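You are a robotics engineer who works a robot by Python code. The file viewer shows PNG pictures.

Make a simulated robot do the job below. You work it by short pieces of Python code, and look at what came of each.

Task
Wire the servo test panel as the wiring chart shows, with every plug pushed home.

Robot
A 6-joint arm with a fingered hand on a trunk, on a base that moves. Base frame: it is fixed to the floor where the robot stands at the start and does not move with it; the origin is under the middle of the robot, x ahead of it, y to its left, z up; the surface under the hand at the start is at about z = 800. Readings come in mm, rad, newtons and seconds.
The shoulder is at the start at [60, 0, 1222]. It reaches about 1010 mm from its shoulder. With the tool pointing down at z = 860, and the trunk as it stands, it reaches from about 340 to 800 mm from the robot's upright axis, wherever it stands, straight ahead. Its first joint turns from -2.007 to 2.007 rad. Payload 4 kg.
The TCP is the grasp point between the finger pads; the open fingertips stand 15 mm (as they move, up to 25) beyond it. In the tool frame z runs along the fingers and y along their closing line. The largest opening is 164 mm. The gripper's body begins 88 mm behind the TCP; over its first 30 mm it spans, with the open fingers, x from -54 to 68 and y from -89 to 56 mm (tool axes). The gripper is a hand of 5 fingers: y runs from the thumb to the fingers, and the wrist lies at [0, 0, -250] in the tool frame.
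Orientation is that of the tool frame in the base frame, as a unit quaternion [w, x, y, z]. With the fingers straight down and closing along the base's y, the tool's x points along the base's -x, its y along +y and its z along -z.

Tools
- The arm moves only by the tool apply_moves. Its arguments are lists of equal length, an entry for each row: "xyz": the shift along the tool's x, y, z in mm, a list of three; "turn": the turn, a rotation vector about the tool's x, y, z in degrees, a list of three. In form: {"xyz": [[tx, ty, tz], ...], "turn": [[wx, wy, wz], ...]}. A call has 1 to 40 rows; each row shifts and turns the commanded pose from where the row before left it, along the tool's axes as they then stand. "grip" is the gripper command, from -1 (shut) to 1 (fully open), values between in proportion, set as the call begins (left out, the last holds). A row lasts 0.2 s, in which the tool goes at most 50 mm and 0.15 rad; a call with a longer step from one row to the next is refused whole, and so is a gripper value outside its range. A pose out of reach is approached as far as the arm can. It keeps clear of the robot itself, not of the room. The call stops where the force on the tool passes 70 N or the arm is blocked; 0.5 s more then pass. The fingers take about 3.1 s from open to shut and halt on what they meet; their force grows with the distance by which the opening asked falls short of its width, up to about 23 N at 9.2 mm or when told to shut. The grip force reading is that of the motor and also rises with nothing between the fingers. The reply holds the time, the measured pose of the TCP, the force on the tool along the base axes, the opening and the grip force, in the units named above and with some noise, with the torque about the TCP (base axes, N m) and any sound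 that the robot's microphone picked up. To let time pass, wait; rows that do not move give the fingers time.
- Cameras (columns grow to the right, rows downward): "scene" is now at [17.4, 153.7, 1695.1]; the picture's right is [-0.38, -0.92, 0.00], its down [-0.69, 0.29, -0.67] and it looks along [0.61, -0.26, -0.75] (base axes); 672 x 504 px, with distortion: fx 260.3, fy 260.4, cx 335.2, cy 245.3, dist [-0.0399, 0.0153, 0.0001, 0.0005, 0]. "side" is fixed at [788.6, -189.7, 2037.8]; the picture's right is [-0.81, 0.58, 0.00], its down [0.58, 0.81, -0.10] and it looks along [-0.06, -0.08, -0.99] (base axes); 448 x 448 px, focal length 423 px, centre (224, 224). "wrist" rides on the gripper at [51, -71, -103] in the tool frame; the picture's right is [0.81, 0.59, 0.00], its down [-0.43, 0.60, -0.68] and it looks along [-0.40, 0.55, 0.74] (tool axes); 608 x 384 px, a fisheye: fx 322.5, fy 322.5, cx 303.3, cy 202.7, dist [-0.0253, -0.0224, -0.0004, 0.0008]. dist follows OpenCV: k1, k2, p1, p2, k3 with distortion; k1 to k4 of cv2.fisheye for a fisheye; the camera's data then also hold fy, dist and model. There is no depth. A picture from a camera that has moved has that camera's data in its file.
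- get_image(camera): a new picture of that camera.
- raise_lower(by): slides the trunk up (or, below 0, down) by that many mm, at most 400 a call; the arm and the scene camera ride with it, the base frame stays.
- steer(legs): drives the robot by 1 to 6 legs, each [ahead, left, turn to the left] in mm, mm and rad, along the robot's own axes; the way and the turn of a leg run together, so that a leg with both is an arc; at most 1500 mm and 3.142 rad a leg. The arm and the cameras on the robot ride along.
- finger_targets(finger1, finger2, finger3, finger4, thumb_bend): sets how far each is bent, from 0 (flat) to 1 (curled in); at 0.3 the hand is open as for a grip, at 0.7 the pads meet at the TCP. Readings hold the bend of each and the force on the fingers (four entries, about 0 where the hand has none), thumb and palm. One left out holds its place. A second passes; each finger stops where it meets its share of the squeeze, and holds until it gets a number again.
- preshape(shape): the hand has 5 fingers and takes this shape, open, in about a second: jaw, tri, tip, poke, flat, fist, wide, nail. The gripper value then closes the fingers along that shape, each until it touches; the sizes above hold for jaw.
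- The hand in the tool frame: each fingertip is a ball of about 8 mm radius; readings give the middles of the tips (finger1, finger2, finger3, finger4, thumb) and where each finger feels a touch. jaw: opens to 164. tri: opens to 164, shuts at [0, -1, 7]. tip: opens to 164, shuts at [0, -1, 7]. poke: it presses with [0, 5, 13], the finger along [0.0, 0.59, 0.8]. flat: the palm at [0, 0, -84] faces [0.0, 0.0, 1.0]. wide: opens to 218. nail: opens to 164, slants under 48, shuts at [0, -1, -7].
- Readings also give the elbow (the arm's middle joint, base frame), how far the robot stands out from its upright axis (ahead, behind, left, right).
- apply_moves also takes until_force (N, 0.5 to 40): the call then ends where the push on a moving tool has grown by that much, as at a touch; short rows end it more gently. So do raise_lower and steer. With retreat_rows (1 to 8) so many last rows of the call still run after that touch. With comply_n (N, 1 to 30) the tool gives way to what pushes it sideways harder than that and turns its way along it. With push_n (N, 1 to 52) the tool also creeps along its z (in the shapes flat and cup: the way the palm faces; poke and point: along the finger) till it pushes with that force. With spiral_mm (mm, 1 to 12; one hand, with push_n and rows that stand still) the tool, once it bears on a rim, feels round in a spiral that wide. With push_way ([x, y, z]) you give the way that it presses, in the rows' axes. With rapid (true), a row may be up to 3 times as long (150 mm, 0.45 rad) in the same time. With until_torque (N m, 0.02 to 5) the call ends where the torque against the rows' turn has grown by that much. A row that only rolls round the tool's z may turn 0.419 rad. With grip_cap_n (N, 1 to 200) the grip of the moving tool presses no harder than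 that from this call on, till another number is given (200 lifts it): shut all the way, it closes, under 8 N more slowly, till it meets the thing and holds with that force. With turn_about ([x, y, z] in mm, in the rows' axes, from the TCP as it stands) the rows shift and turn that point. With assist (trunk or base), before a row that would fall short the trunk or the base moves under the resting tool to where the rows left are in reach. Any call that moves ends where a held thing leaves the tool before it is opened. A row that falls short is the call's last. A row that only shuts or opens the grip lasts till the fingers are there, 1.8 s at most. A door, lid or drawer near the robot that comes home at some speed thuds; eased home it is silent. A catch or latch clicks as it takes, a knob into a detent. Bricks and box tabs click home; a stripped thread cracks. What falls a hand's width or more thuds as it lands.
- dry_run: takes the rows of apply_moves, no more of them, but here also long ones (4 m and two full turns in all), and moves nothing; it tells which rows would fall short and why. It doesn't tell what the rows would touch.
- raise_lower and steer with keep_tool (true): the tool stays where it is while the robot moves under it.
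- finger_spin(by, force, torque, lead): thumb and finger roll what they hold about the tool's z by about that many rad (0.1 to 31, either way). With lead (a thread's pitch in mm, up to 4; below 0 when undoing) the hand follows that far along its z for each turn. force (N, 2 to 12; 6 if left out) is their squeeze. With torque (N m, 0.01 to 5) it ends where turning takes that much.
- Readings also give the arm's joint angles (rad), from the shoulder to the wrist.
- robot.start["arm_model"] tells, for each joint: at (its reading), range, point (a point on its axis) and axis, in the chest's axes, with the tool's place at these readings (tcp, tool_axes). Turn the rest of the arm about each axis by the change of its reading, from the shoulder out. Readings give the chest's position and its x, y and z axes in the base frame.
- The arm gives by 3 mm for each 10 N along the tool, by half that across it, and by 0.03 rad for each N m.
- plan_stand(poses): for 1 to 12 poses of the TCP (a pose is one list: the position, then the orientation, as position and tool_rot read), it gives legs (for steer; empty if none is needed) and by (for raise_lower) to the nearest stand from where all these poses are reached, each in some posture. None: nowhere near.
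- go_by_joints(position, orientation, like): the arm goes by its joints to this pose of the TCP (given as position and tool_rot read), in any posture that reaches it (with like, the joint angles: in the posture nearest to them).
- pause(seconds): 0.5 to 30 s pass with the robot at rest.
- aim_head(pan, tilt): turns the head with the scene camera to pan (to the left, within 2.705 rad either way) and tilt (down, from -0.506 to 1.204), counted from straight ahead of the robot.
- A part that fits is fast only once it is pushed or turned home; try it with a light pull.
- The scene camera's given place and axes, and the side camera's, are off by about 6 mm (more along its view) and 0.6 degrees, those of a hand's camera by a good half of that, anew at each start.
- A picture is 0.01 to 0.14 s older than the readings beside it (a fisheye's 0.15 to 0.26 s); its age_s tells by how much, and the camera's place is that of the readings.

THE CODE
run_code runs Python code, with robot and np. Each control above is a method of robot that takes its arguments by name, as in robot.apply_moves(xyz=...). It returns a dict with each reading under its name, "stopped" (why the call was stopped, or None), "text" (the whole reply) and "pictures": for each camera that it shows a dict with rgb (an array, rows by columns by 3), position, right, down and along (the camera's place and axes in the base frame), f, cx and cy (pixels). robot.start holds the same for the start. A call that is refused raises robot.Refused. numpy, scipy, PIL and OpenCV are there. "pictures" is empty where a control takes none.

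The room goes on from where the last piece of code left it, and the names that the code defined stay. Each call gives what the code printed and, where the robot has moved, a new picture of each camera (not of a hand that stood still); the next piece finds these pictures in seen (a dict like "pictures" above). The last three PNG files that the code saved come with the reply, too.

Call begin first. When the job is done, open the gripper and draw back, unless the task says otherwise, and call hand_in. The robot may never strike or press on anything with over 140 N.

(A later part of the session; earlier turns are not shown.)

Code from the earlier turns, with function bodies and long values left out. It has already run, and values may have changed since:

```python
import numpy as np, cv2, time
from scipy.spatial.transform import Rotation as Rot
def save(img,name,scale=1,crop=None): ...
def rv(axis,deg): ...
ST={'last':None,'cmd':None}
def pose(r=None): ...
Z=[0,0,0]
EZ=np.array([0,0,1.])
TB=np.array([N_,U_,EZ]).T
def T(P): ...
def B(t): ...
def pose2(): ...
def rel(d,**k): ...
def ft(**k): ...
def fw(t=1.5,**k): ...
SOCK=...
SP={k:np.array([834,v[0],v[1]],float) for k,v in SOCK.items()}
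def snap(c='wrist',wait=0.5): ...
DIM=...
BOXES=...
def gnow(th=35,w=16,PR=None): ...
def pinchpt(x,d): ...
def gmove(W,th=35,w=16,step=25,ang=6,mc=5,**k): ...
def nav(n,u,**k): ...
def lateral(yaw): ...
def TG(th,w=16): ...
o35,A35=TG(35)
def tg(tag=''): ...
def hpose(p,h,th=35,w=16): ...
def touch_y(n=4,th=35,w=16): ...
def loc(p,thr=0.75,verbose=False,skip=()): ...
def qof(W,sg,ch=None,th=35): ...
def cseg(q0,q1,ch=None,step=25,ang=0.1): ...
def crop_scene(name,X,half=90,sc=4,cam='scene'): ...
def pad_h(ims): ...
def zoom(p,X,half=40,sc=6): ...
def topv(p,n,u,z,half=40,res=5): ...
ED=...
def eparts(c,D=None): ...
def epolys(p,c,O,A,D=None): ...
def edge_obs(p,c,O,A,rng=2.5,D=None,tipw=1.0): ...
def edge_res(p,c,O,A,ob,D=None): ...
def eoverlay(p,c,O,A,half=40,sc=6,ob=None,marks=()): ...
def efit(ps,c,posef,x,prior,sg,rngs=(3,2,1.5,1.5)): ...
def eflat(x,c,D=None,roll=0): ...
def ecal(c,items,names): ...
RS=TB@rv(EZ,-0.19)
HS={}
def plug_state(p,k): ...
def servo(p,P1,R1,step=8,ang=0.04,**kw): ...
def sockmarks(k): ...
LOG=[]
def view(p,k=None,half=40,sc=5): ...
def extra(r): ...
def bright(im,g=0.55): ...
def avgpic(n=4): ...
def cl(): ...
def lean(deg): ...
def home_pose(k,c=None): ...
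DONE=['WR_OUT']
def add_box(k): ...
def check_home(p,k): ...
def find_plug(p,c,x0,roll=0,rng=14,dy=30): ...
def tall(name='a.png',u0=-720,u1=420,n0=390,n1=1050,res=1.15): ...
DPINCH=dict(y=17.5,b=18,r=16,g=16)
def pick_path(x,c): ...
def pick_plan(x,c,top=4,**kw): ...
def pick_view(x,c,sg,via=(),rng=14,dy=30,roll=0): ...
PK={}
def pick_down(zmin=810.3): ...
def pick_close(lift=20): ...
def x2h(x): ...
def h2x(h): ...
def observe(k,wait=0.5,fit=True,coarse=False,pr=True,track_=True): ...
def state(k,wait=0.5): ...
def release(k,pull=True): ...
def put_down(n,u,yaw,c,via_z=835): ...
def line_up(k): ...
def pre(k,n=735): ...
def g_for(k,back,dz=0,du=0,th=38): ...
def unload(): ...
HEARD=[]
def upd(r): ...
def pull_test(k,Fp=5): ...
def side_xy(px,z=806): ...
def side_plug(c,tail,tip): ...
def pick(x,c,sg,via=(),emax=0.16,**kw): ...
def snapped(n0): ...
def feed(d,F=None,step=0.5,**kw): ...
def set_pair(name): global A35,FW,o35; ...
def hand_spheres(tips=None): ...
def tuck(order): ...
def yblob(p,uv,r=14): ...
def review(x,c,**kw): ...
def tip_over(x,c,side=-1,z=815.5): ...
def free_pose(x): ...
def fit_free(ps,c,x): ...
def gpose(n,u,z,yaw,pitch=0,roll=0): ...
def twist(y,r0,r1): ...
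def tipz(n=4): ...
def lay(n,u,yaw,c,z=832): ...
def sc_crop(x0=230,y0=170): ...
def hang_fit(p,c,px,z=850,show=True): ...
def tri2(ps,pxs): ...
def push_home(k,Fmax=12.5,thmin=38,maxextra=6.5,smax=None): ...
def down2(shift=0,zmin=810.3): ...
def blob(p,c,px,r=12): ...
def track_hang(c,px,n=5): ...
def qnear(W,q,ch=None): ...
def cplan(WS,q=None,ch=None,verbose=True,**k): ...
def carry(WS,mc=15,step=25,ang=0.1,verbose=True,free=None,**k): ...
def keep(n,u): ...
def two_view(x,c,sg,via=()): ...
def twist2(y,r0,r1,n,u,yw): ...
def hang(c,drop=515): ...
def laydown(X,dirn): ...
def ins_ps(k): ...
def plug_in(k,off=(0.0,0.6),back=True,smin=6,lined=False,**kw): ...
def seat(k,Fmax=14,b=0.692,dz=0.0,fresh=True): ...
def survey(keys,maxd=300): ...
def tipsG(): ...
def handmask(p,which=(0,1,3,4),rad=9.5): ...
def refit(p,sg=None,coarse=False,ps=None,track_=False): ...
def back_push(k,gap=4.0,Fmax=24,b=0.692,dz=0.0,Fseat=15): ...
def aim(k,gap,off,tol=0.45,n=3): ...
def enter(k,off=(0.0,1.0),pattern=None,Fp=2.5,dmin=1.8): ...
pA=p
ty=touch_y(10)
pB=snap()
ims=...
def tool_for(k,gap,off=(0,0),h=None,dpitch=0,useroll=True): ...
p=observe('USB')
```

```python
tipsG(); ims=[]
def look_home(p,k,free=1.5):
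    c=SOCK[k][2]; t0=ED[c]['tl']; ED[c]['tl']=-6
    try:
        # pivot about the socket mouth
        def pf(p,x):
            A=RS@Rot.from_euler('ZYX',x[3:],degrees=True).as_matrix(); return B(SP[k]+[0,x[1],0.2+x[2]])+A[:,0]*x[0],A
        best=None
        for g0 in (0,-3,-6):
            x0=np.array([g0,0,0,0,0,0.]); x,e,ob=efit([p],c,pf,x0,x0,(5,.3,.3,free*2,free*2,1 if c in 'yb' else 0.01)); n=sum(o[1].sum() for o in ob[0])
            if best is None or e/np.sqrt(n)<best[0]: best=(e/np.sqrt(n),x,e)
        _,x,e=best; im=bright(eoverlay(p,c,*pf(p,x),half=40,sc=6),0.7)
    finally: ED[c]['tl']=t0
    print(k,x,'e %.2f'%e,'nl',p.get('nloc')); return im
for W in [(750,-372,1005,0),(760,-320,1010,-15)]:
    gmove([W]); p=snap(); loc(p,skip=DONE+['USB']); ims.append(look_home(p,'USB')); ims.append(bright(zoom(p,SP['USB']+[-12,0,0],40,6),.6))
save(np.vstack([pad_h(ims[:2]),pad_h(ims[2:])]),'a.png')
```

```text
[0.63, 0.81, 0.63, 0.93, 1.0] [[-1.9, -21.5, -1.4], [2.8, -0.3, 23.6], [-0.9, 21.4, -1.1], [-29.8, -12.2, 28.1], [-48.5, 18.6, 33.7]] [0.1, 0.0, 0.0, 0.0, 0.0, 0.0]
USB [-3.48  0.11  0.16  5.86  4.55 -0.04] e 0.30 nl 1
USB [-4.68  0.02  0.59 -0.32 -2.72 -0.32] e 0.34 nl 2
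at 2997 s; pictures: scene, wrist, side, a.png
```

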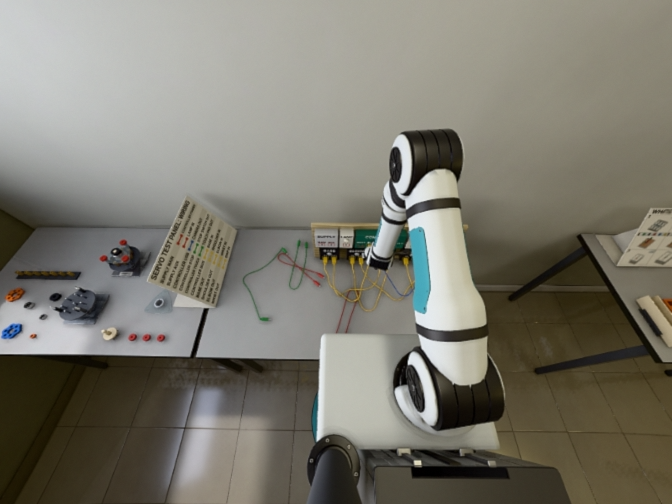

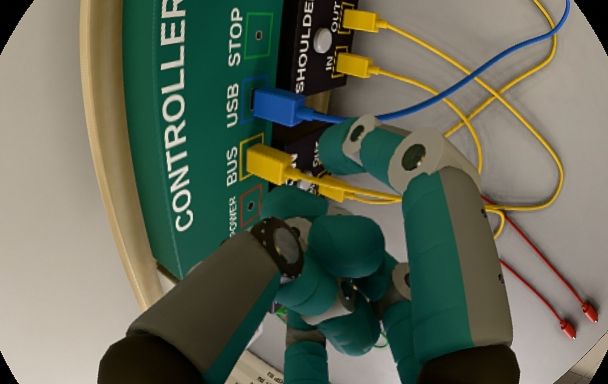

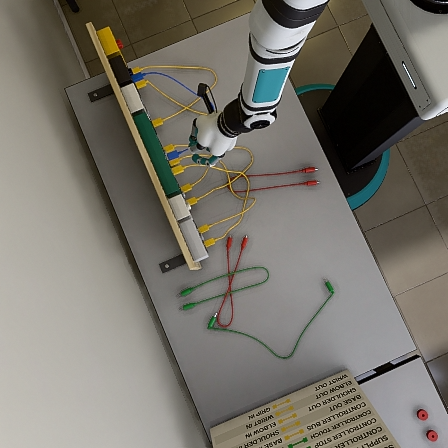

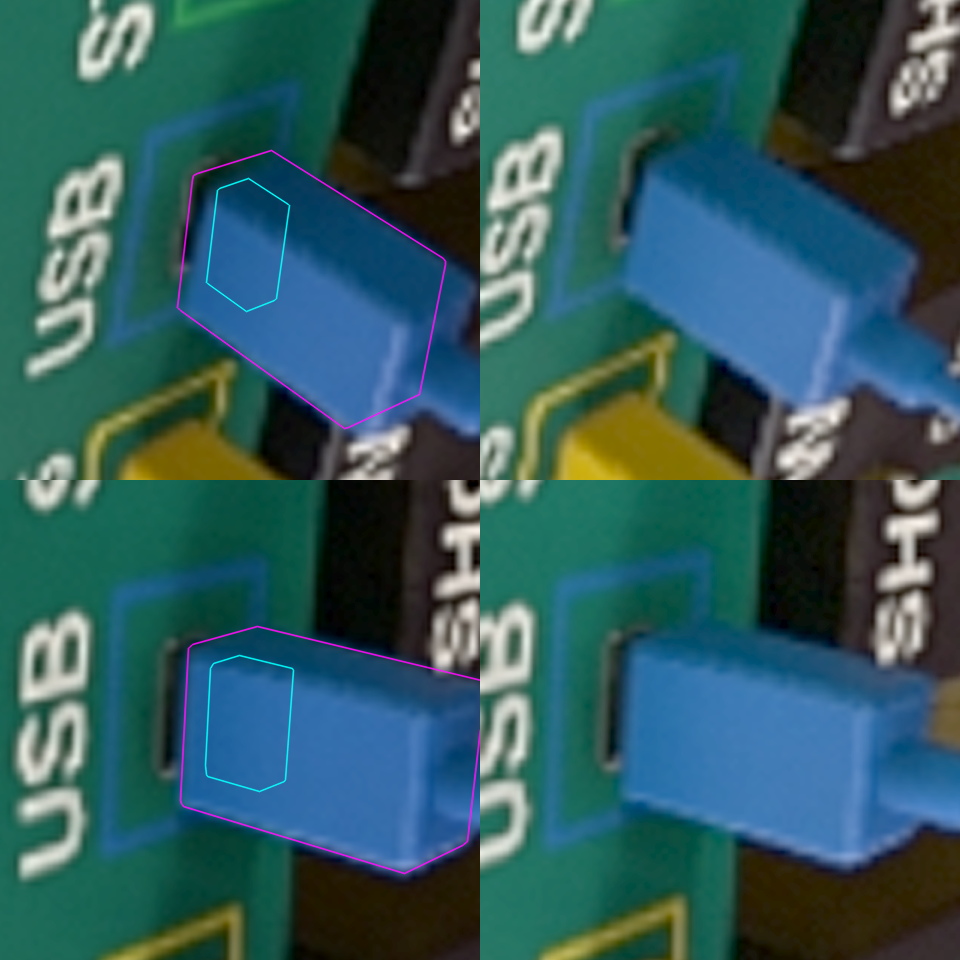

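```python
def to_back(k,gap=0,dz=0.0,du=0.0,b=0.692,yaw=0):
    c=SOCK[k][2]; L=ED[c]['L']
    def gf(back,z):
        P,R=g_for(k,back,z,du); 
        if yaw: X=B(SP[k]+[-(L+gap),0,0]); Rr=rv(EZ,yaw); P=X+Rr@(P-X); R=Rr@R
        return P,R
    if abs(ST['last']['bend'][0]-0.65)>0.012: ft(finger1=0.65,finger3=0.65)
    p=snap(); loc(p,skip=DONE+[k]); servo(p,*gf(L+gap+38,dz+22),step=8); p=snap(); loc(p,skip=DONE+[k]); servo(p,*gf(L+gap+17,dz+12),step=4)
    p=snap(); servo(p,*gf(L+gap+17,dz),step=3); want=gnow(PR=gf(L+gap+17,dz))[:3]
    for it in range(2):
        G=[]
        for j in range(3): p=snap(); loc(p,skip=DONE+[k]); G.append(gnow(PR=p['tool'])[:3])
        d=want-np.mean(G,0)
        if np.abs(d[1:]).max()<0.5: break
        P,R=pose2(); upd(robot.apply_moves(xyz=[(R.T@(TB@d)).tolist()],turn=[Z]))
    ft(finger1=0.67,finger3=0.67); ft(finger1=b,finger3=b); return bright(zoom(snap(),(290,170),50,4),.7)
def nudge(d): P,R=pose2(); return upd(robot.apply_moves(xyz=[(R.T@(TB@np.array(d,float))).tolist()],turn=[Z]))
def press(k,Fmax=22,Fseat=15,n=24,was=False):
    n0=len(HEARD); L=ED[SOCK[k][2]]['L']
    for i in range(n):
        feed(1.2 if (snapped(n0) or was) and i>3 else 1.8,12); r=upd(robot.pause(seconds=0.5)); F=T(r['mean force']); g=gnow(); ff=r['finger forces']
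        print('   %.1f F %s ff %s %s'%(g[0]-SP[k][0],F.round(1),[ff[0],ff[1],ff[2]],'*' if snapped(n0) else ''))
        if ((snapped(n0) or was) and -F[0]>Fseat) or -F[0]>Fmax or g[0]-SP[k][0]>-(L-1): break
        dy=float(np.clip(F[1]*0.35,-.7,.7)) if abs(F[1])>0.7 else 0; dz=float(np.clip(F[2]*0.35,-.7,.7)) if abs(F[2])>0.7 else 0
        if dy or dz: nudge([0,dy,dz])
    return snapped(n0)
gmove([(745,-340,1005,0)]); ims=[to_back('USB',gap=5,dz=-1.0,yaw=2)]; sn=press('USB',Fmax=18); ims.append(bright(zoom(snap(wait=0),(290,170),50,4),.7)); print(ST['last'].get('touch')); save(pad_h(ims),'a.png')
```

```text
-48.3 F [-0.5  0.1 -0.1] ff [0.0, 0.0, 0.0] 
   -45.1 F [-0.2  0.  -0.2] ff [0.0, 0.0, 0.0] 
   -44.0 F [ 0.4  0.3 -0.2] ff [0.0, 0.0, 0.1] 
   -41.9 F [-0.8  0.2  0.3] ff [0.5, 0.0, 1.2] 
   -40.2 F [ 0.5 -0.   0.2] ff [1.7, 0.0, 1.1] 
   -39.0 F [-2.6 -0.8  0.4] ff [3.5, 0.1, 2.4] 
   -39.9 F [-5.5  0.5  0.3] ff [5.0, 0.0, 1.9] 
   -37.8 F [-5.9 -2.6  0.7] ff [5.5, 0.0, 3.0] 
   -38.3 F [-9.5 -0.2  0.7] ff [8.2, 0.0, 2.6] 
   -36.8 F [-9.8 -1.8  0.4] ff [5.4, 0.0, 6.8] 
   -34.9 F [-11.2   3.3   1.2] ff [0.5, 0.0, 11.2] 
   [3032.6] heard: snap
   -35.1 F [-12.4  -0.7   0.7] ff [6.2, 0.0, 8.6] *
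   -34.5 F [-14.2  -0.2   0.5] ff [6.3, 0.1, 9.7] *
   -33.6 F [-15.    2.2   0.8] ff [8.3, 0.0, 8.7] *
[[6.6, -6.6, 10.0], None, [-5.5, 4.0, 10.2], None, None]
at 3037 s; pictures: scene, wrist, side, a.png
```

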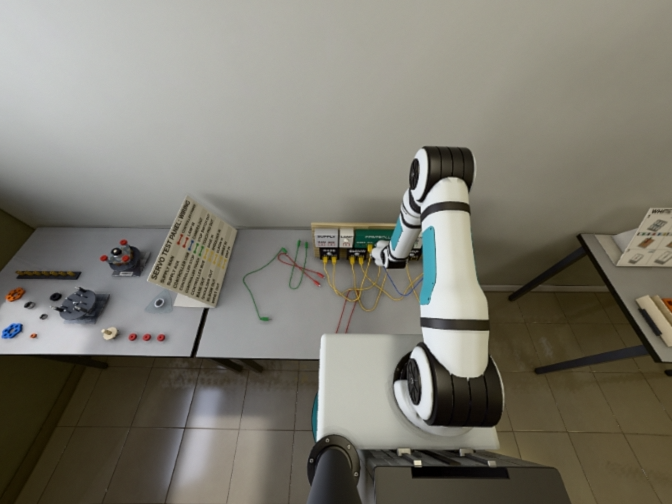

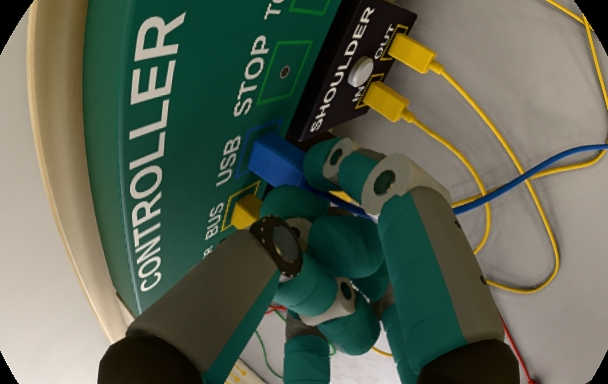

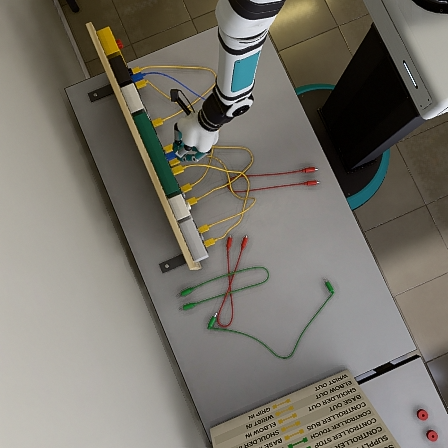

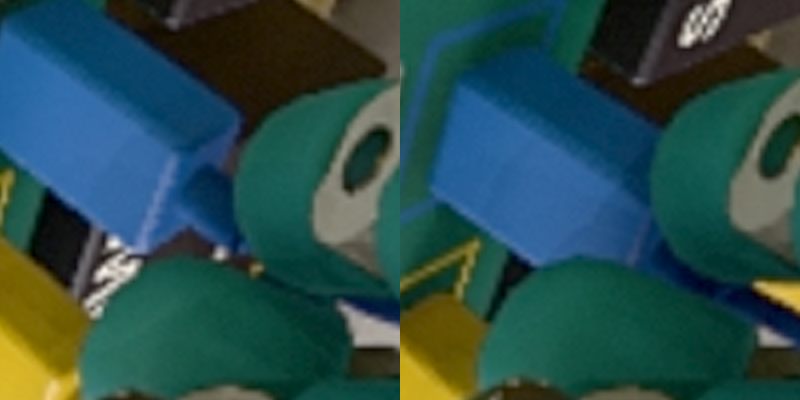

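```python
unload(); im=release('USB',pull=False); DONE.append('USB'); add_box('USB'); HS.pop('dyaw',None)
gmove([(760,-320,1010,-15)]); p=snap(); loc(p,skip=DONE); save(pad_h([im,look_home(p,'USB',0.7),look_home(p,'BUS',0.7)]),'a.png')
```

```text
home check USB [-0.17  0.04  1.05  0.18 -1.99  0.35] e 0.45 nl 0
USB [-0.82  0.02  0.46  0.65 -1.23 -0.43] e 0.25 nl 2
BUS [-0.95 -0.26  0.48 -0.36 -1.8   0.73] e 0.35 nl 2
at 3053 s; pictures: scene, wrist, side, a.png
```

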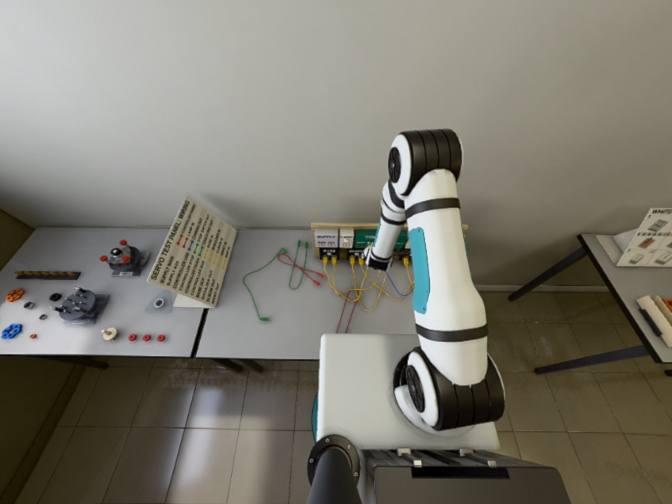

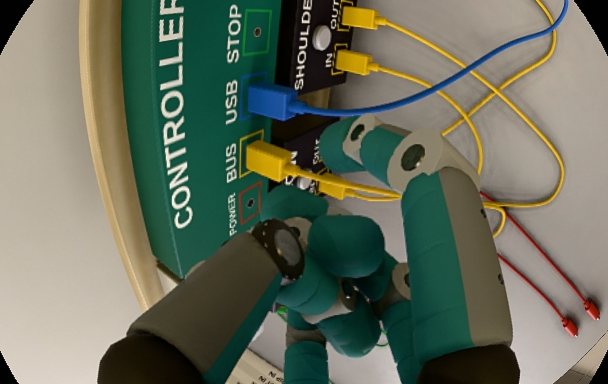

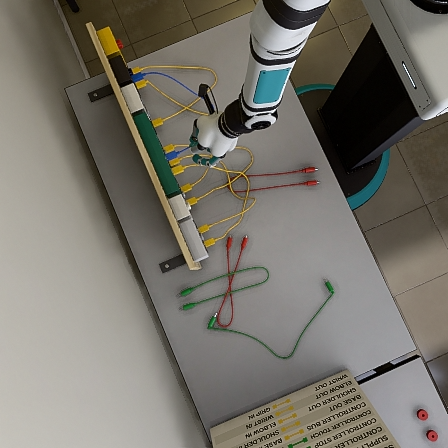

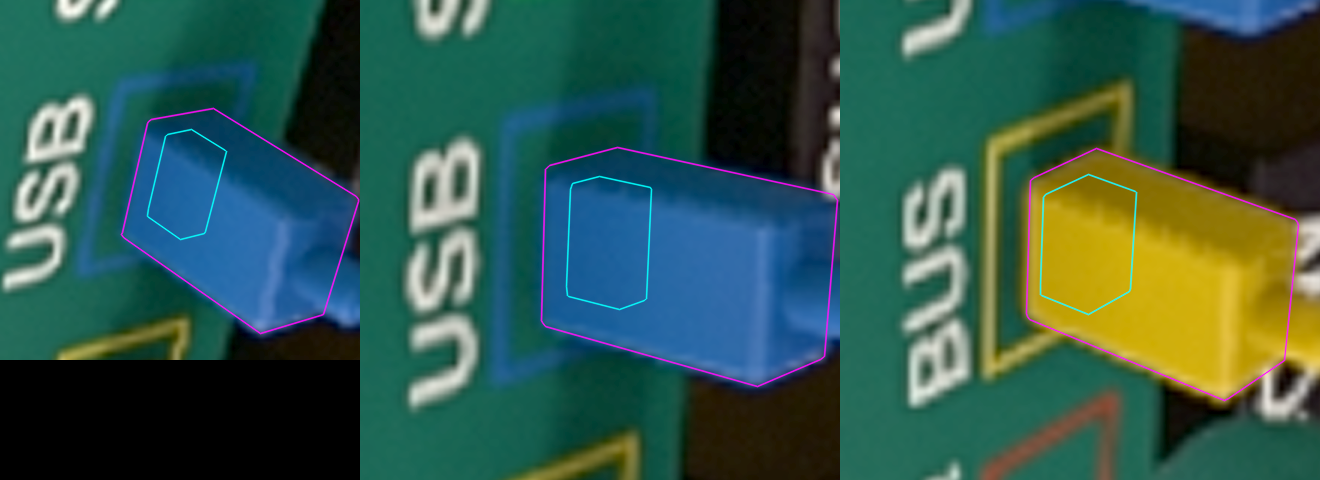

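```python
gmove([(700,-300,1040,0)]); nav(100,-100); print(gnow())
def tuck2():
    fw(2.0,finger1=0.5,finger2=0.5,finger4=0.5,finger3=0.5,thumb_bend=0.5); fw(3,thumb_bend=1.0); fw(3,finger4=1.0); upd(robot.pause(seconds=20)); tipsG(); fw(3,finger2=1.0); fw(1.5,finger1=0.645,finger3=0.645); tipsG()
tuck2(); upd(robot.pause(seconds=20)); tipsG(); print({k:np.round(v,0).tolist() for k,v in BOXES.items() if k[0]=='k' or k in('mods','board')}); tall()
```

```text
base (array([ 101.16, -105.39]), np.float64(-0.0005316946078992579)) None
[ 598.84  -69.04 1040.94    0.16    0.15   -0.02]
[0.5, 0.5, 0.5, 0.93, 1.0] [[-8.0, -45.6, -4.7], [-35.1, -1.3, -25.6], [-7.1, 46.3, -5.0], [-29.7, -10.8, 26.8], [-45.0, 18.1, 31.7]] [0.0, 0.0, 0.1, 0.0, 0.0, 0.0]
[0.64, 0.79, 0.64, 0.92, 1.0] [[-1.4, -19.7, -2.0], [-5.8, -0.7, 18.8], [-1.0, 19.3, -1.2], [-29.5, -11.4, 25.4], [-46.2, 16.9, 33.1]] [0.0, 0.0, 0.0, 0.0, 0.0, 0.0]
[0.64, 0.8, 0.64, 0.92, 1.0] [[-1.4, -19.7, -2.0], [-3.5, -0.0, 20.1], [-1.0, 19.3, -1.2], [-29.4, -12.2, 26.5], [-47.2, 17.4, 34.1]] [0.0, 0.0, 0.0, 0.0, 0.0, 0.0]
{'mods': [[832, -686, 838], [875, -64, 1043]], 'board': [[870, -697, 800], [887, -52, 1064]], 'kBASE': [[821, -135, 888], [833, -115, 908]], 'kELB': [[821, -260, 888], [833, -240, 908]], 'kSH': [[821, -385, 888], [833, -365, 908]], 'kGRIP': [[821, -510, 888], [833, -490, 908]], 'kWR': [[821.0, -634.0, 888.0], [833.0, -614.0, 908.0]], 'kLAMPK': [[821, -207, 998], [833, -187, 1018]], 'kPADK': [[821, -500, 998], [833, -480, 1018]], 'kCAMK': [[821, -580, 998], [833, -560, 1018]], 'kSWK': [[821, -660, 998], [833, -640, 1018]]}
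at 3117 s; pictures: scene, wrist, side, a.png
```

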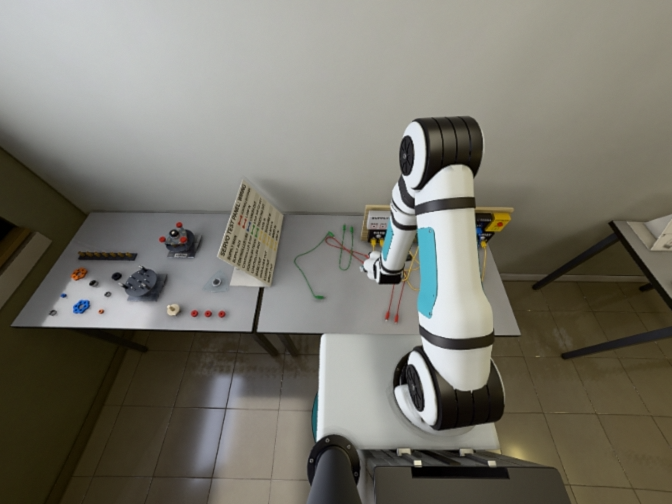

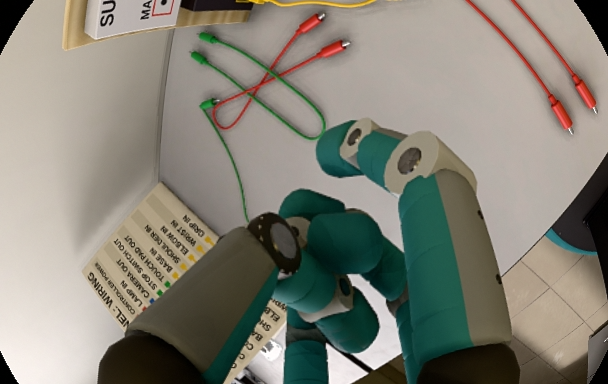

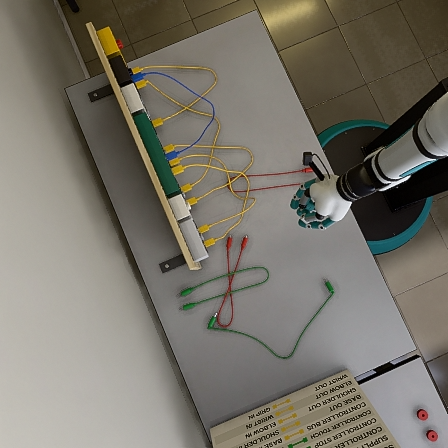

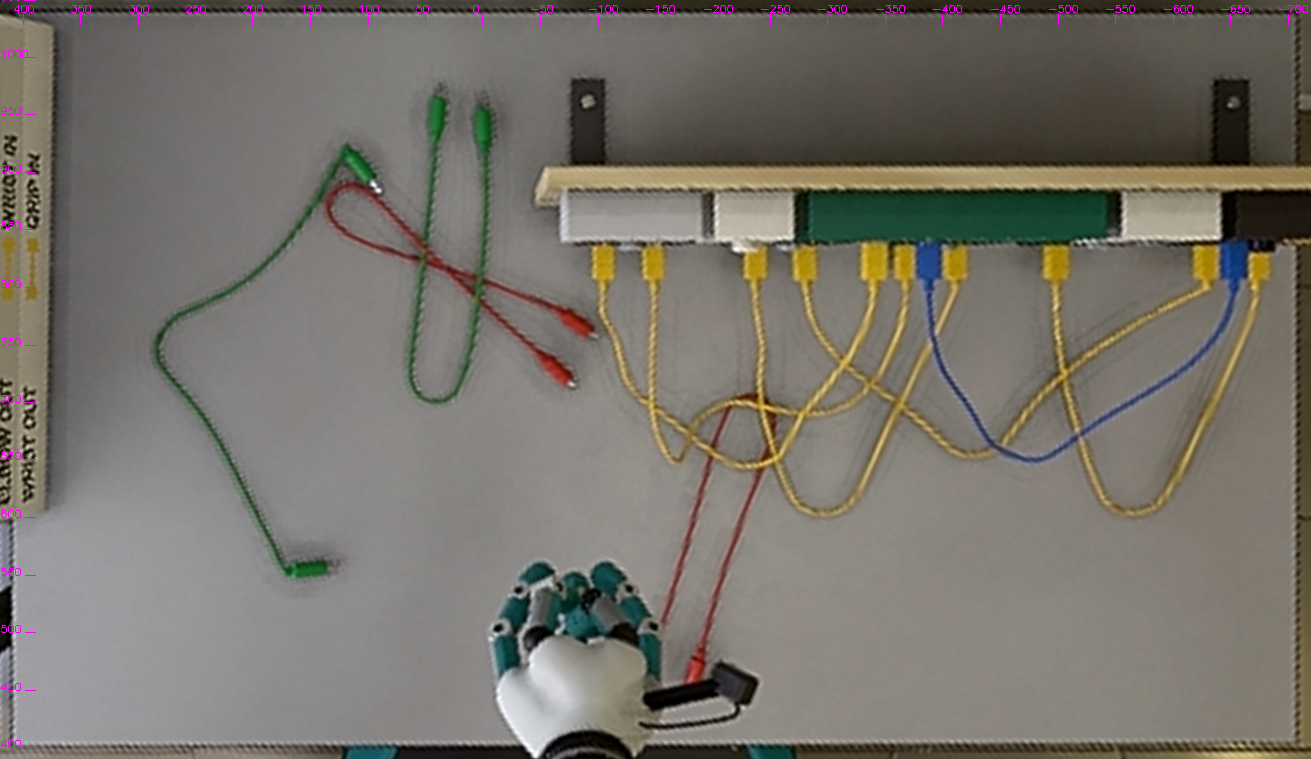

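```python
x=side_plug('g',(326,281),(332,296)); 
x=np.array([556,133,-88.]); pick_plan(x,'g',top=3)
DPINCH.update(g=20,r=20); W=pick_path(x,'g')
carry([((600,120,980,-40),1),(W[0],1)],step=30,ang=0.12)
g=pinchpt(x,20); v=g+42*lateral(x[2]); gmove([(*v,843,x[2])]); pa=snap(); x,e=find_plug(pa,'g',x); print(x,e)
v=g+50*lateral(x[2]); gmove([(*v,855,x[2]-25)]); pb=snap()
xs,obs=ecal('g',[(pa,x,None),(pb,x,None)],['L','W','tl','tw'])
save(pad_h([eoverlay(q,'g',*eflat(xx,'g'),half=55,sc=5,ob=o) for q,xx,o in zip((pa,pb),xs,obs)]),'a.png')
```

```text
side fit [552.14 166.69  94.67] 0.16
here 0.39 101.24124794155301 -105.77797367711759 1449.5 0.39 0.95 [-0.75, 1.52, 0.0, 1.11, -0.54, 1.01, 0.18] [-0.79, 1.36, 0.0, 1.35, -0.54, 0.95, 0.25]
0.4 100 -100 1450 0.4 0.94 [-0.74, 1.52, 0.0, 1.13, -0.54, 1.0, 0.18] [-0.79, 1.36, 0.0, 1.36, -0.54, 0.94, 0.25]
0.39 150 -50 1450 0.58 0.78 [-0.74, 1.41, 0.0, 1.43, -0.63, 0.83, 0.32] [-0.79, 1.27, 0.0, 1.63, -0.63, 0.79, 0.38]
0.39 150 -100 1450 0.49 0.87 [-0.8, 1.45, 0.0, 1.29, -0.54, 0.92, 0.27] [-0.85, 1.31, 0.0, 1.5, -0.53, 0.88, 0.33]
{'table': 1.0}
carry 32 rows margin 0.20 {} yaw -2..-88 (span 86) pitch -3..26 roll 15 q [-0.76  1.42  1.21 -0.53  1.02  0.18]
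[556.94 131.6  -93.43] 0.1105618546762563
{'L': 26.13, 'W': 13.01, 'H': 13.01, 'c': 0.4, 'tl': 10.52, 'tw': 2.96, 'th': 2.96, 'tc': 0.7} 0.4218853766150313
[557.02 131.67 -93.3 ]
[557.31 131.53 -88.12]
at 3129 s; pictures: scene, wrist, side, a.png
```

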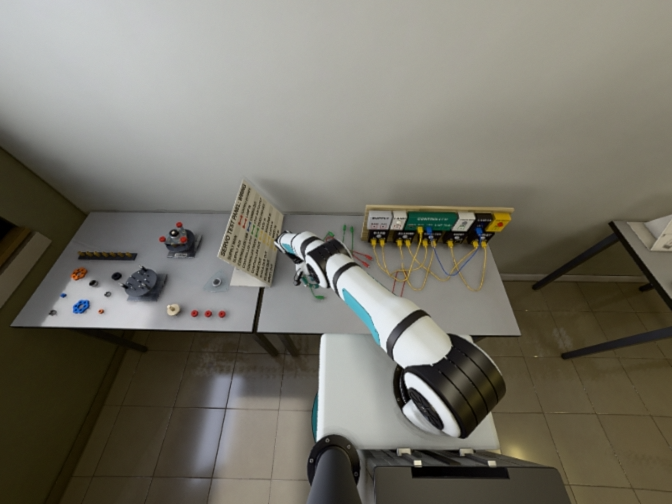

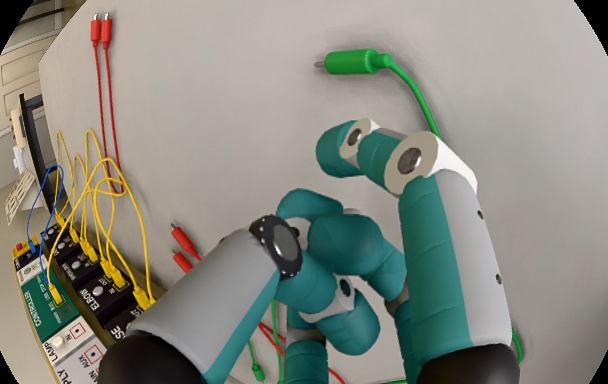

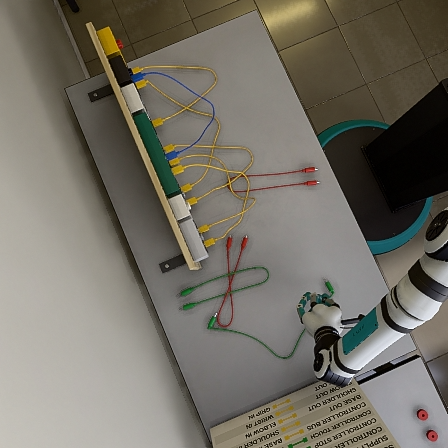

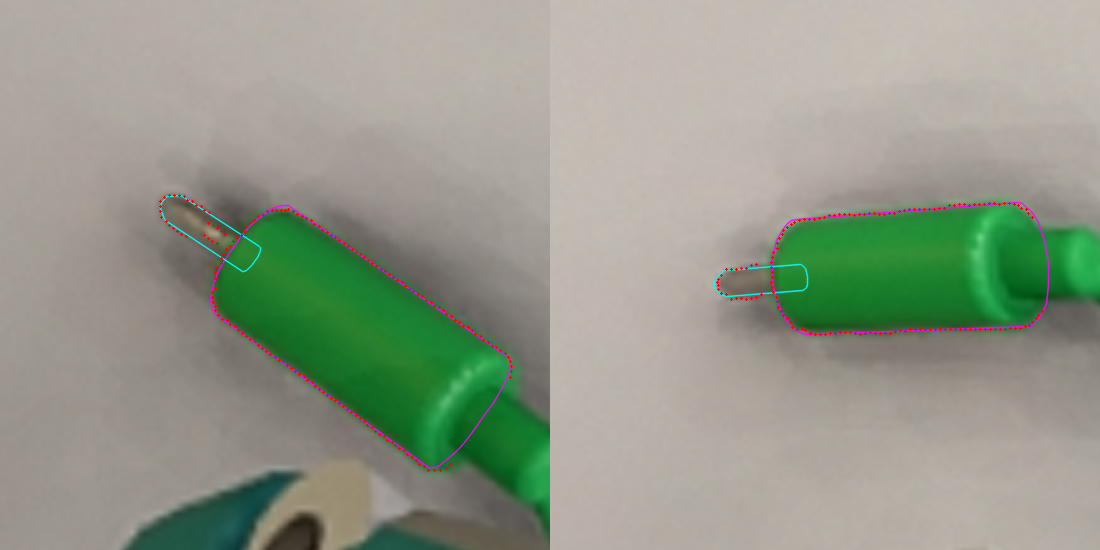

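```python
ED['g'].update(L=26.5,W=12.9,H=12.9,tl=11.0,tw=3.5,th=3.5,c=0.7); ED['r'].update(L=26.5,W=12.9,H=12.9,c=0.7)
def touches():
    r=ST['last']; P,R=pose(); return [(i+1,T(P+R@np.array(a))[2].round(1).item(),((np.array(a)-o35)@A35).round(1).tolist()) for i,a in enumerate(r.get('touch') or []) if a is not None]
def sink(zmin,F=1.3):
    for i in range(3):
        z=gnow()[2]
        if z-zmin<0.3: break
        r=rel([0,0,zmin-z],step=0.7,until_force=F); upd(robot.pause(seconds=0.5))
        if any(t[1]<803 for t in touches()) or ST['last']['mean force'][2]>1.0: break
    print('  sink',gnow()[:3],touches(),ST['last']['mean force'])
def deep_close(lift=20,b1=0.672):
    c=PK['c']; ft(finger1=0.66,finger3=0.66); ft(finger1=b1,finger3=b1); sink(806.5); im=[zoom(snap(wait=0),(300,170),50,4)]
    if ST['last']['mean force'][2]>0.5 or any(t[1]<803 for t in touches()): rel([0,0,0.6])
    ft(finger1=0.8,finger3=0.8); upd(robot.pause(seconds=0.6)); tg('closed'); print(touches(),ST['last']['mean force']); im.append(zoom(snap(wait=0),(300,170),50,4))
    rel([0,0,lift],step=5); ty=touch_y(6); tg('lifted'); print(ty); im.append(zoom(snap(),(300,170),50,4)); return im
PK.update(x=np.array([557.1,131.6,-91.]),c='g',roll=0); ims=[]
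try: ims.append(pick_down()); ims+=deep_close()
finally:
    if ims: save(pad_h(ims),'a.png')
```

```text
down at [558.89 151.41 811.27] want [557.45 151.6 ] touch [(1, np.float64(800.2)), (3, np.float64(800.0))] F [-0.18, -0.05, 1.96]
  sink [557.98 151.23 810.84] [(1, 808.6, [0.8, -8.6, -2.0]), (3, 808.2, [1.3, 8.4, -2.4])] [0.46, -0.17, 1.15]
closed b [0.67, 0.81, 0.7, 0.93, 1.0] f3 [1.9  9.91 5.11] f1 [  0.82 -12.78   1.19] ff [6.7, 0.0, 6.6, 0.0, 0.1]
[(1, 813.4, [1.0, -9.3, 2.1]), (3, 814.4, [2.3, 4.6, 3.1])] [0.16, -0.31, -0.1]
lifted b [0.67, 0.81, 0.7, 0.93, 1.0] f3 [1.9  9.91 5.11] f1 [  0.82 -12.78   1.19] ff [6.7, 0.0, 6.7, 0.0, 0.0]
[[ 1.18 -9.18  2.72]
 [ 2.47  4.65  3.32]]
at 3148 s; pictures: scene, wrist, side, a.png
```

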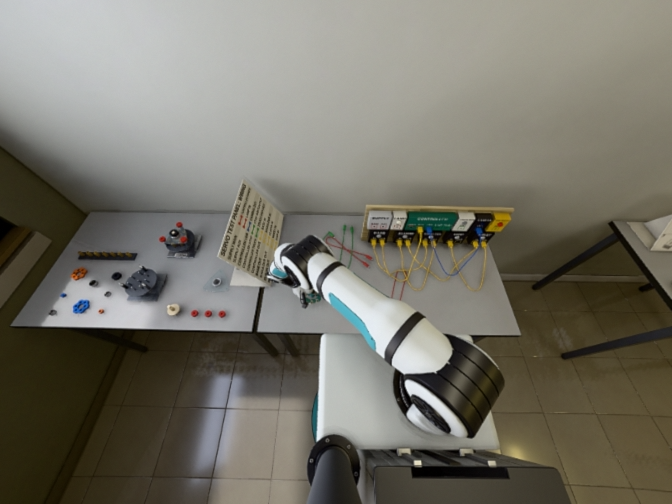

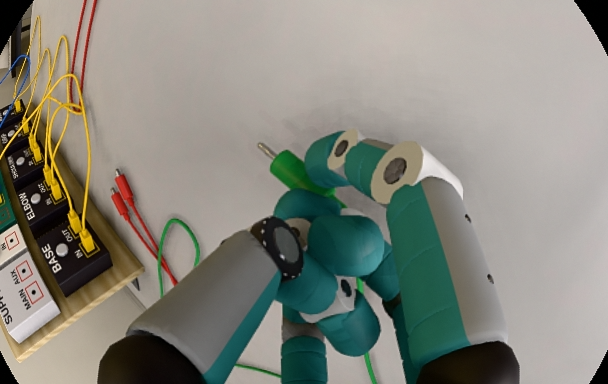

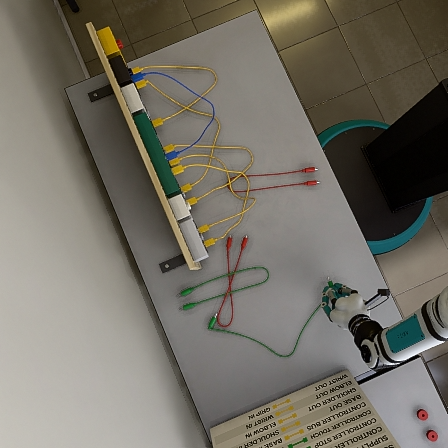

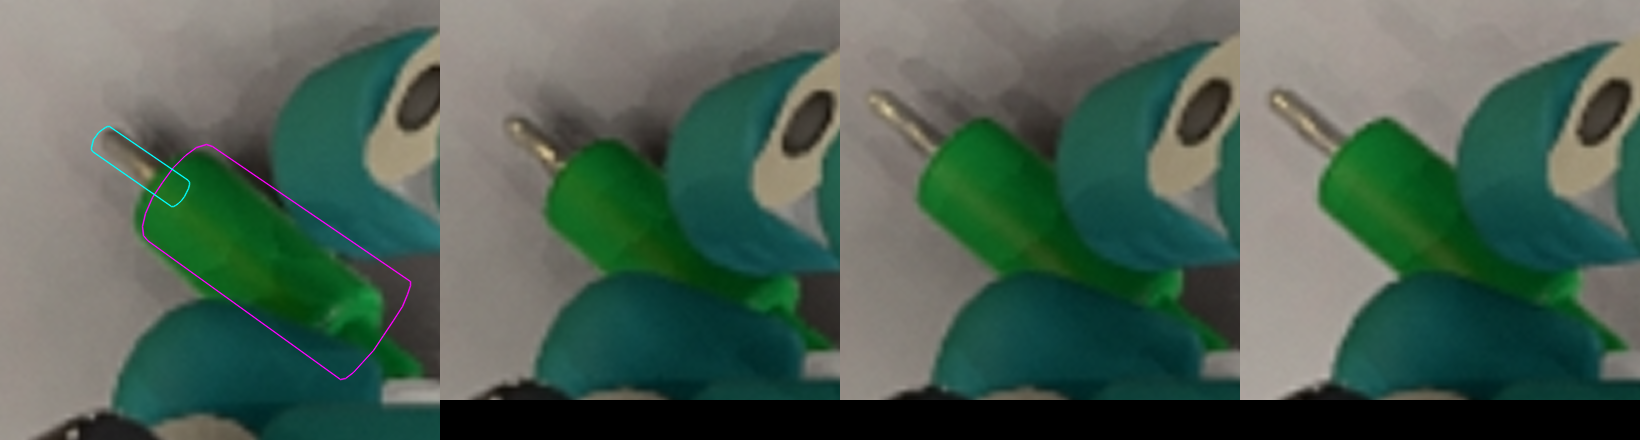

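```python
def round_fit(ps,c,x0=None,ty=None,show=True,k=None):
    ty=touch_y(8) if ty is None else ty; m=ty.mean(0); d=ty[1]-ty[0]; yw=-np.degrees(np.arctan2(d[0],d[1])); best=None
    for pt in ([-10,0,10,20] if x0 is None else [x0[4]]):
      for L0 in ([18,21.5] if x0 is None else [x0[0]]):
        pr=np.array([L0,m[1]-m[0]*np.tan(np.radians(yw)),m[2],yw,pt,0]); x,e,ob=efit(ps,c,lambda p,x:hpose(p,x2h(x)),pr,pr,[4,0.15,0.5,2.0,10,0.01],rngs=(4,3,2,1.5,1.2)); n=sum(o[1].sum() for o in ob[0])
        sc=e/np.sqrt(n+1)/np.sqrt(n+1)
        if best is None or sc<best[0]: best=(sc,x,e,ob,n)
    _,x,e,ob,n=best; print('touch',ty.round(1).tolist(),'sep %.1f yaw %.1f'%(np.linalg.norm(d),yw),'fit',x.round(1),'e %.2f n %.0f'%(e,n))
    HS.clear(); HS.update(c=c,y=float(x[1]),h=x2h(x),yaw=float(x[3]),syaw=1.0)
    return bright(eoverlay(ps[-1],c,*hpose(ps[-1],HS['h']),half=40,sc=6,ob=ob[-1],marks=sockmarks(k) if k else ()),.8)
p=snap(); save(round_fit([p],'g'),'a.png')
```

```text
touch [[1.1, -9.1, 2.5], [2.0, 4.7, 3.5]] sep 13.8 yaw -3.8 fit [20.3 -2.   3.  -1.1  3.8 -0. ] e 0.24 n 104
at 3151 s; pictures: scene, wrist, side, a.png
```

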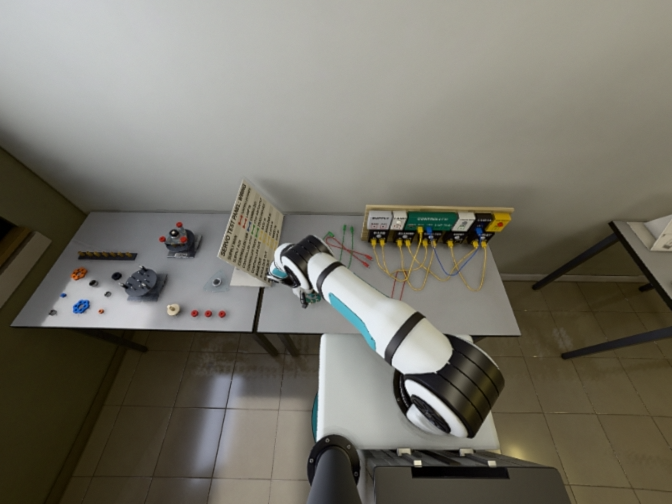

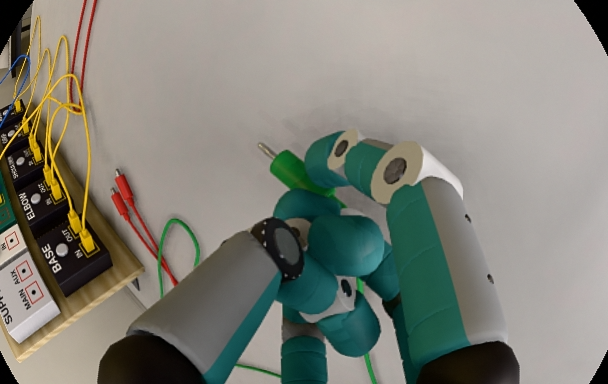

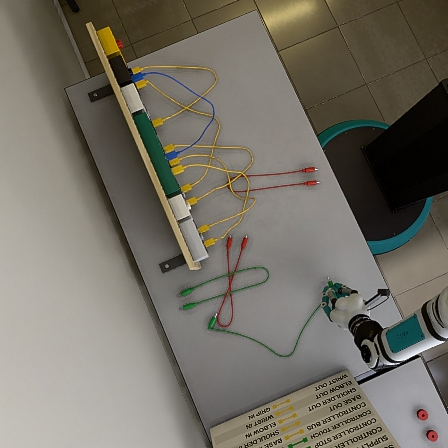

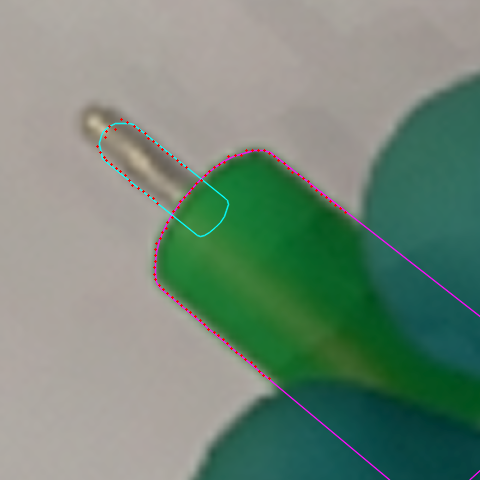

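```python
ED['g']['tl']=13.7; DIM['g']['tl']=13.7
gmove([(590,150,920,-80),(640,150,1050,-55)],step=12); keep(20,40); print(ST['last']['joint angles'])
WS=[((660,150,1200,-25,-5),0),((660,140,1300,0,-15),0),((660,120,1390,25,-25),0)]
for i in (1,2,3): cplan(WS[:i])
```

```text
base (array([21.02, 31.79]), np.float64(0.0007038963149748334)) None
None [ 639.94  144.71 1048.33  -55.07   -0.03    0.27] [-0.449, 0.995, 0.0, 1.691, -1.119, 0.679, -0.122]
[-0.449, 0.995, 0.0, 1.691, -1.119, 0.679, -0.122]
carry 7 rows margin 0.56 {} yaw -51..-25 (span 26) pitch -5..-0 roll 0 q [-0.4   0.58  2.01 -1.49  0.5  -0.33]
carry 15 rows margin 0.32 {} yaw -51..-0 (span 51) pitch -15..-0 roll 1 q [-0.27  0.28  2.24 -2.42  0.32  0.11]
carry 31 rows margin 0.28 {} yaw -51..25 (span 76) pitch -25..-0 roll 3 q [ 0.01  0.12  2.29 -1.   -0.46 -1.8 ]
at 3159 s; pictures: scene, wrist, side
```

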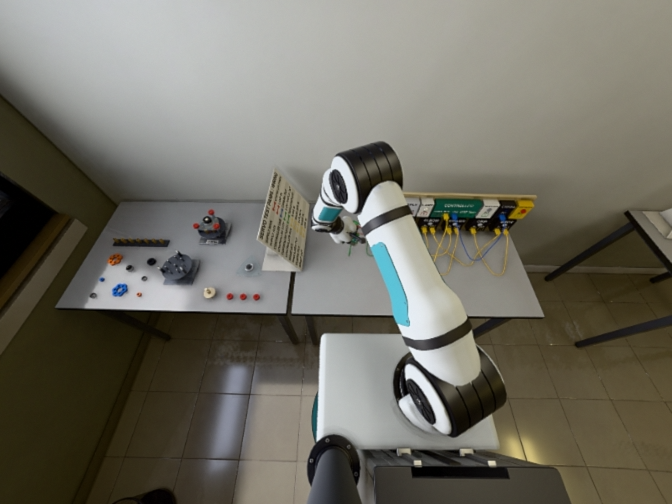

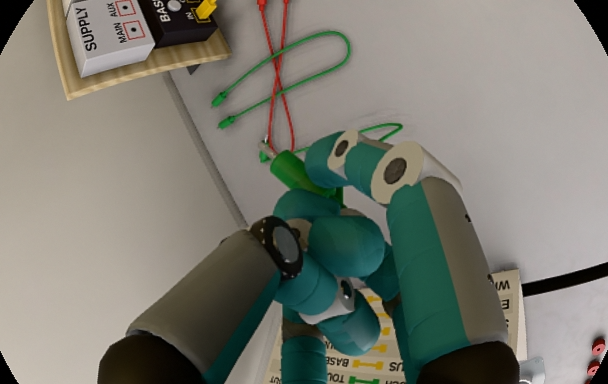

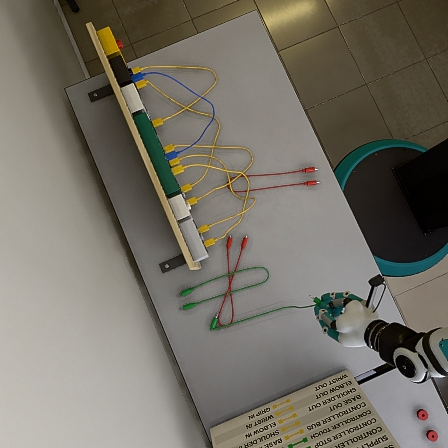

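```python
ims=[]
for W in [((660,170,1130,-35,-3),0),((660,165,1220,-20,-7),0),((660,150,1300,0,-15),0)]:
    carry([W],step=10,ang=0.05); ims.append(snap()['rgb'])
tg(); save(np.vstack([np.hstack(ims[:2]),np.hstack([ims[2],sc_crop(200,130)])]),'a.png')
```

```text
carry 9 rows margin 0.72 {} yaw -53..-35 (span 18) pitch -3..-0 roll 0 q [-0.46  0.79  1.85 -1.34  0.59 -0.24]
carry 9 rows margin 0.53 {} yaw -33..-20 (span 13) pitch -7..-4 roll 0 q [-0.42  0.53  2.04 -1.58  0.49 -0.31]
carry 9 rows margin 0.34 {} yaw -17..-0 (span 17) pitch -15..-8 roll 1 q [-0.3   0.29  2.23 -2.36  0.32  0.07]
 b [0.68, 0.81, 0.72, 0.93, 1.0] f3 [2.41 7.8  5.59] f1 [  0.38 -12.54   1.25] ff [5.9, 0.0, 5.8, 0.1, 0.0]
at 3168 s; pictures: scene, wrist, side, a.png
```

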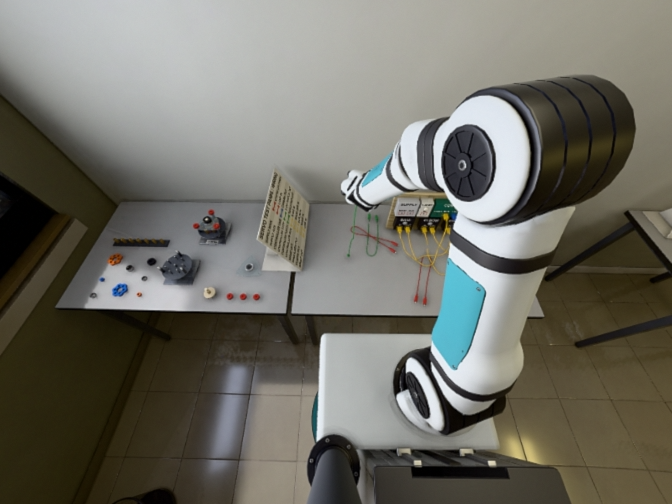

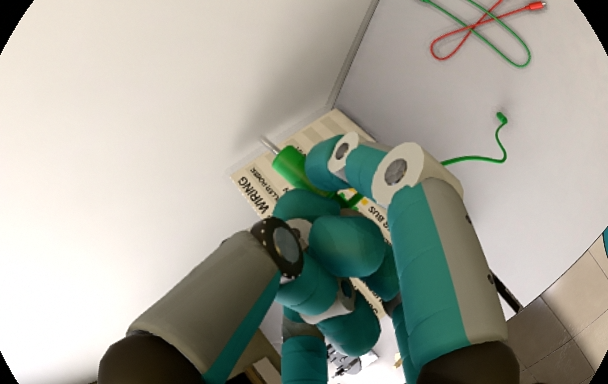

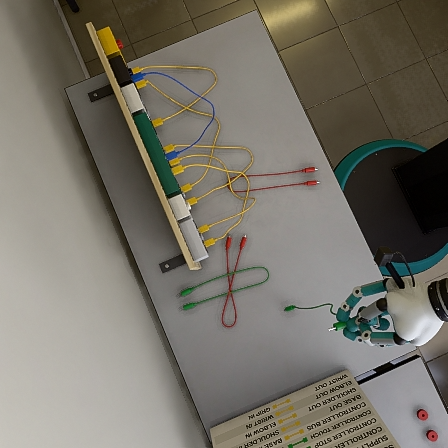

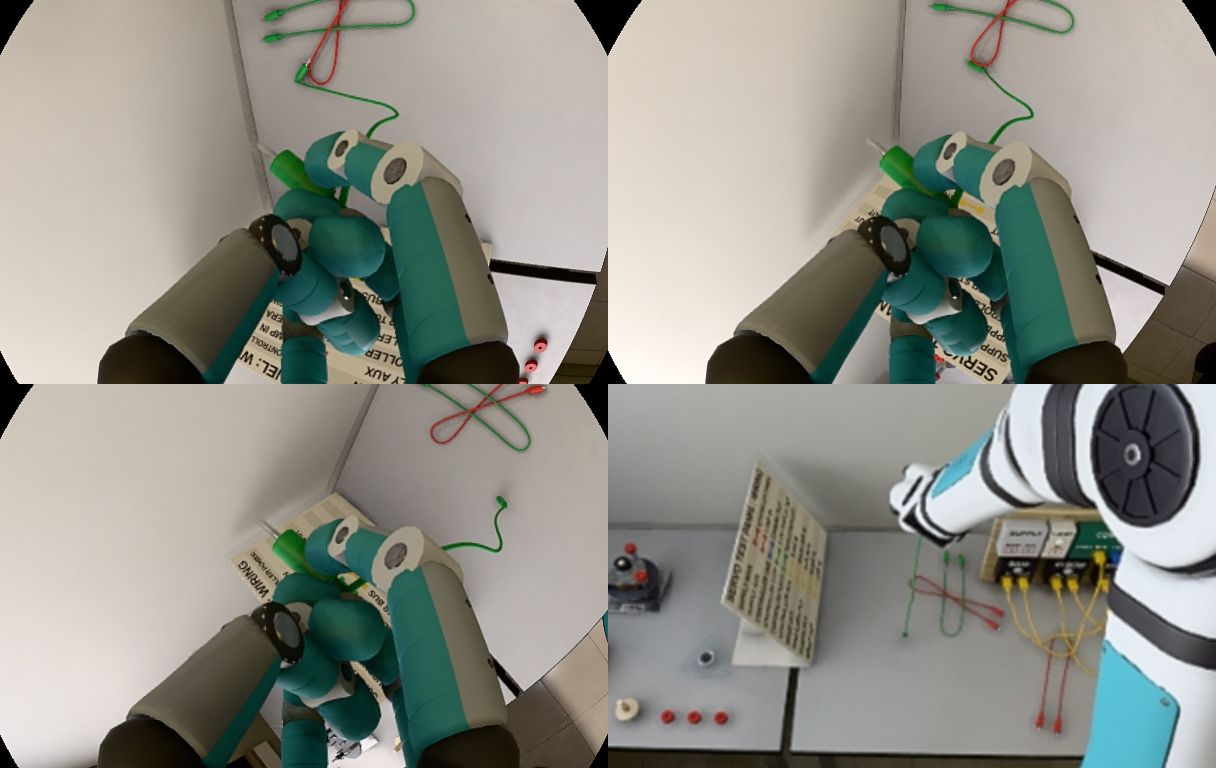

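```python
p=snap(); save(round_fit([p],'g'),'a.png'); tg()
```

```text
touch [[0.2, -10.5, 1.8], [2.1, 2.2, 4.5]] sep 13.1 yaw -8.4 fit [19.2 -4.   2.5 -7.1 -0.7  0. ] e 0.25 n 95
 b [0.68, 0.81, 0.72, 0.93, 1.0] f3 [2.41 7.8  5.59] f1 [  0.38 -12.54   1.25] ff [5.8, 0.0, 5.7, 0.1, 0.0]
at 3175 s; pictures: scene, wrist, side, a.png
```

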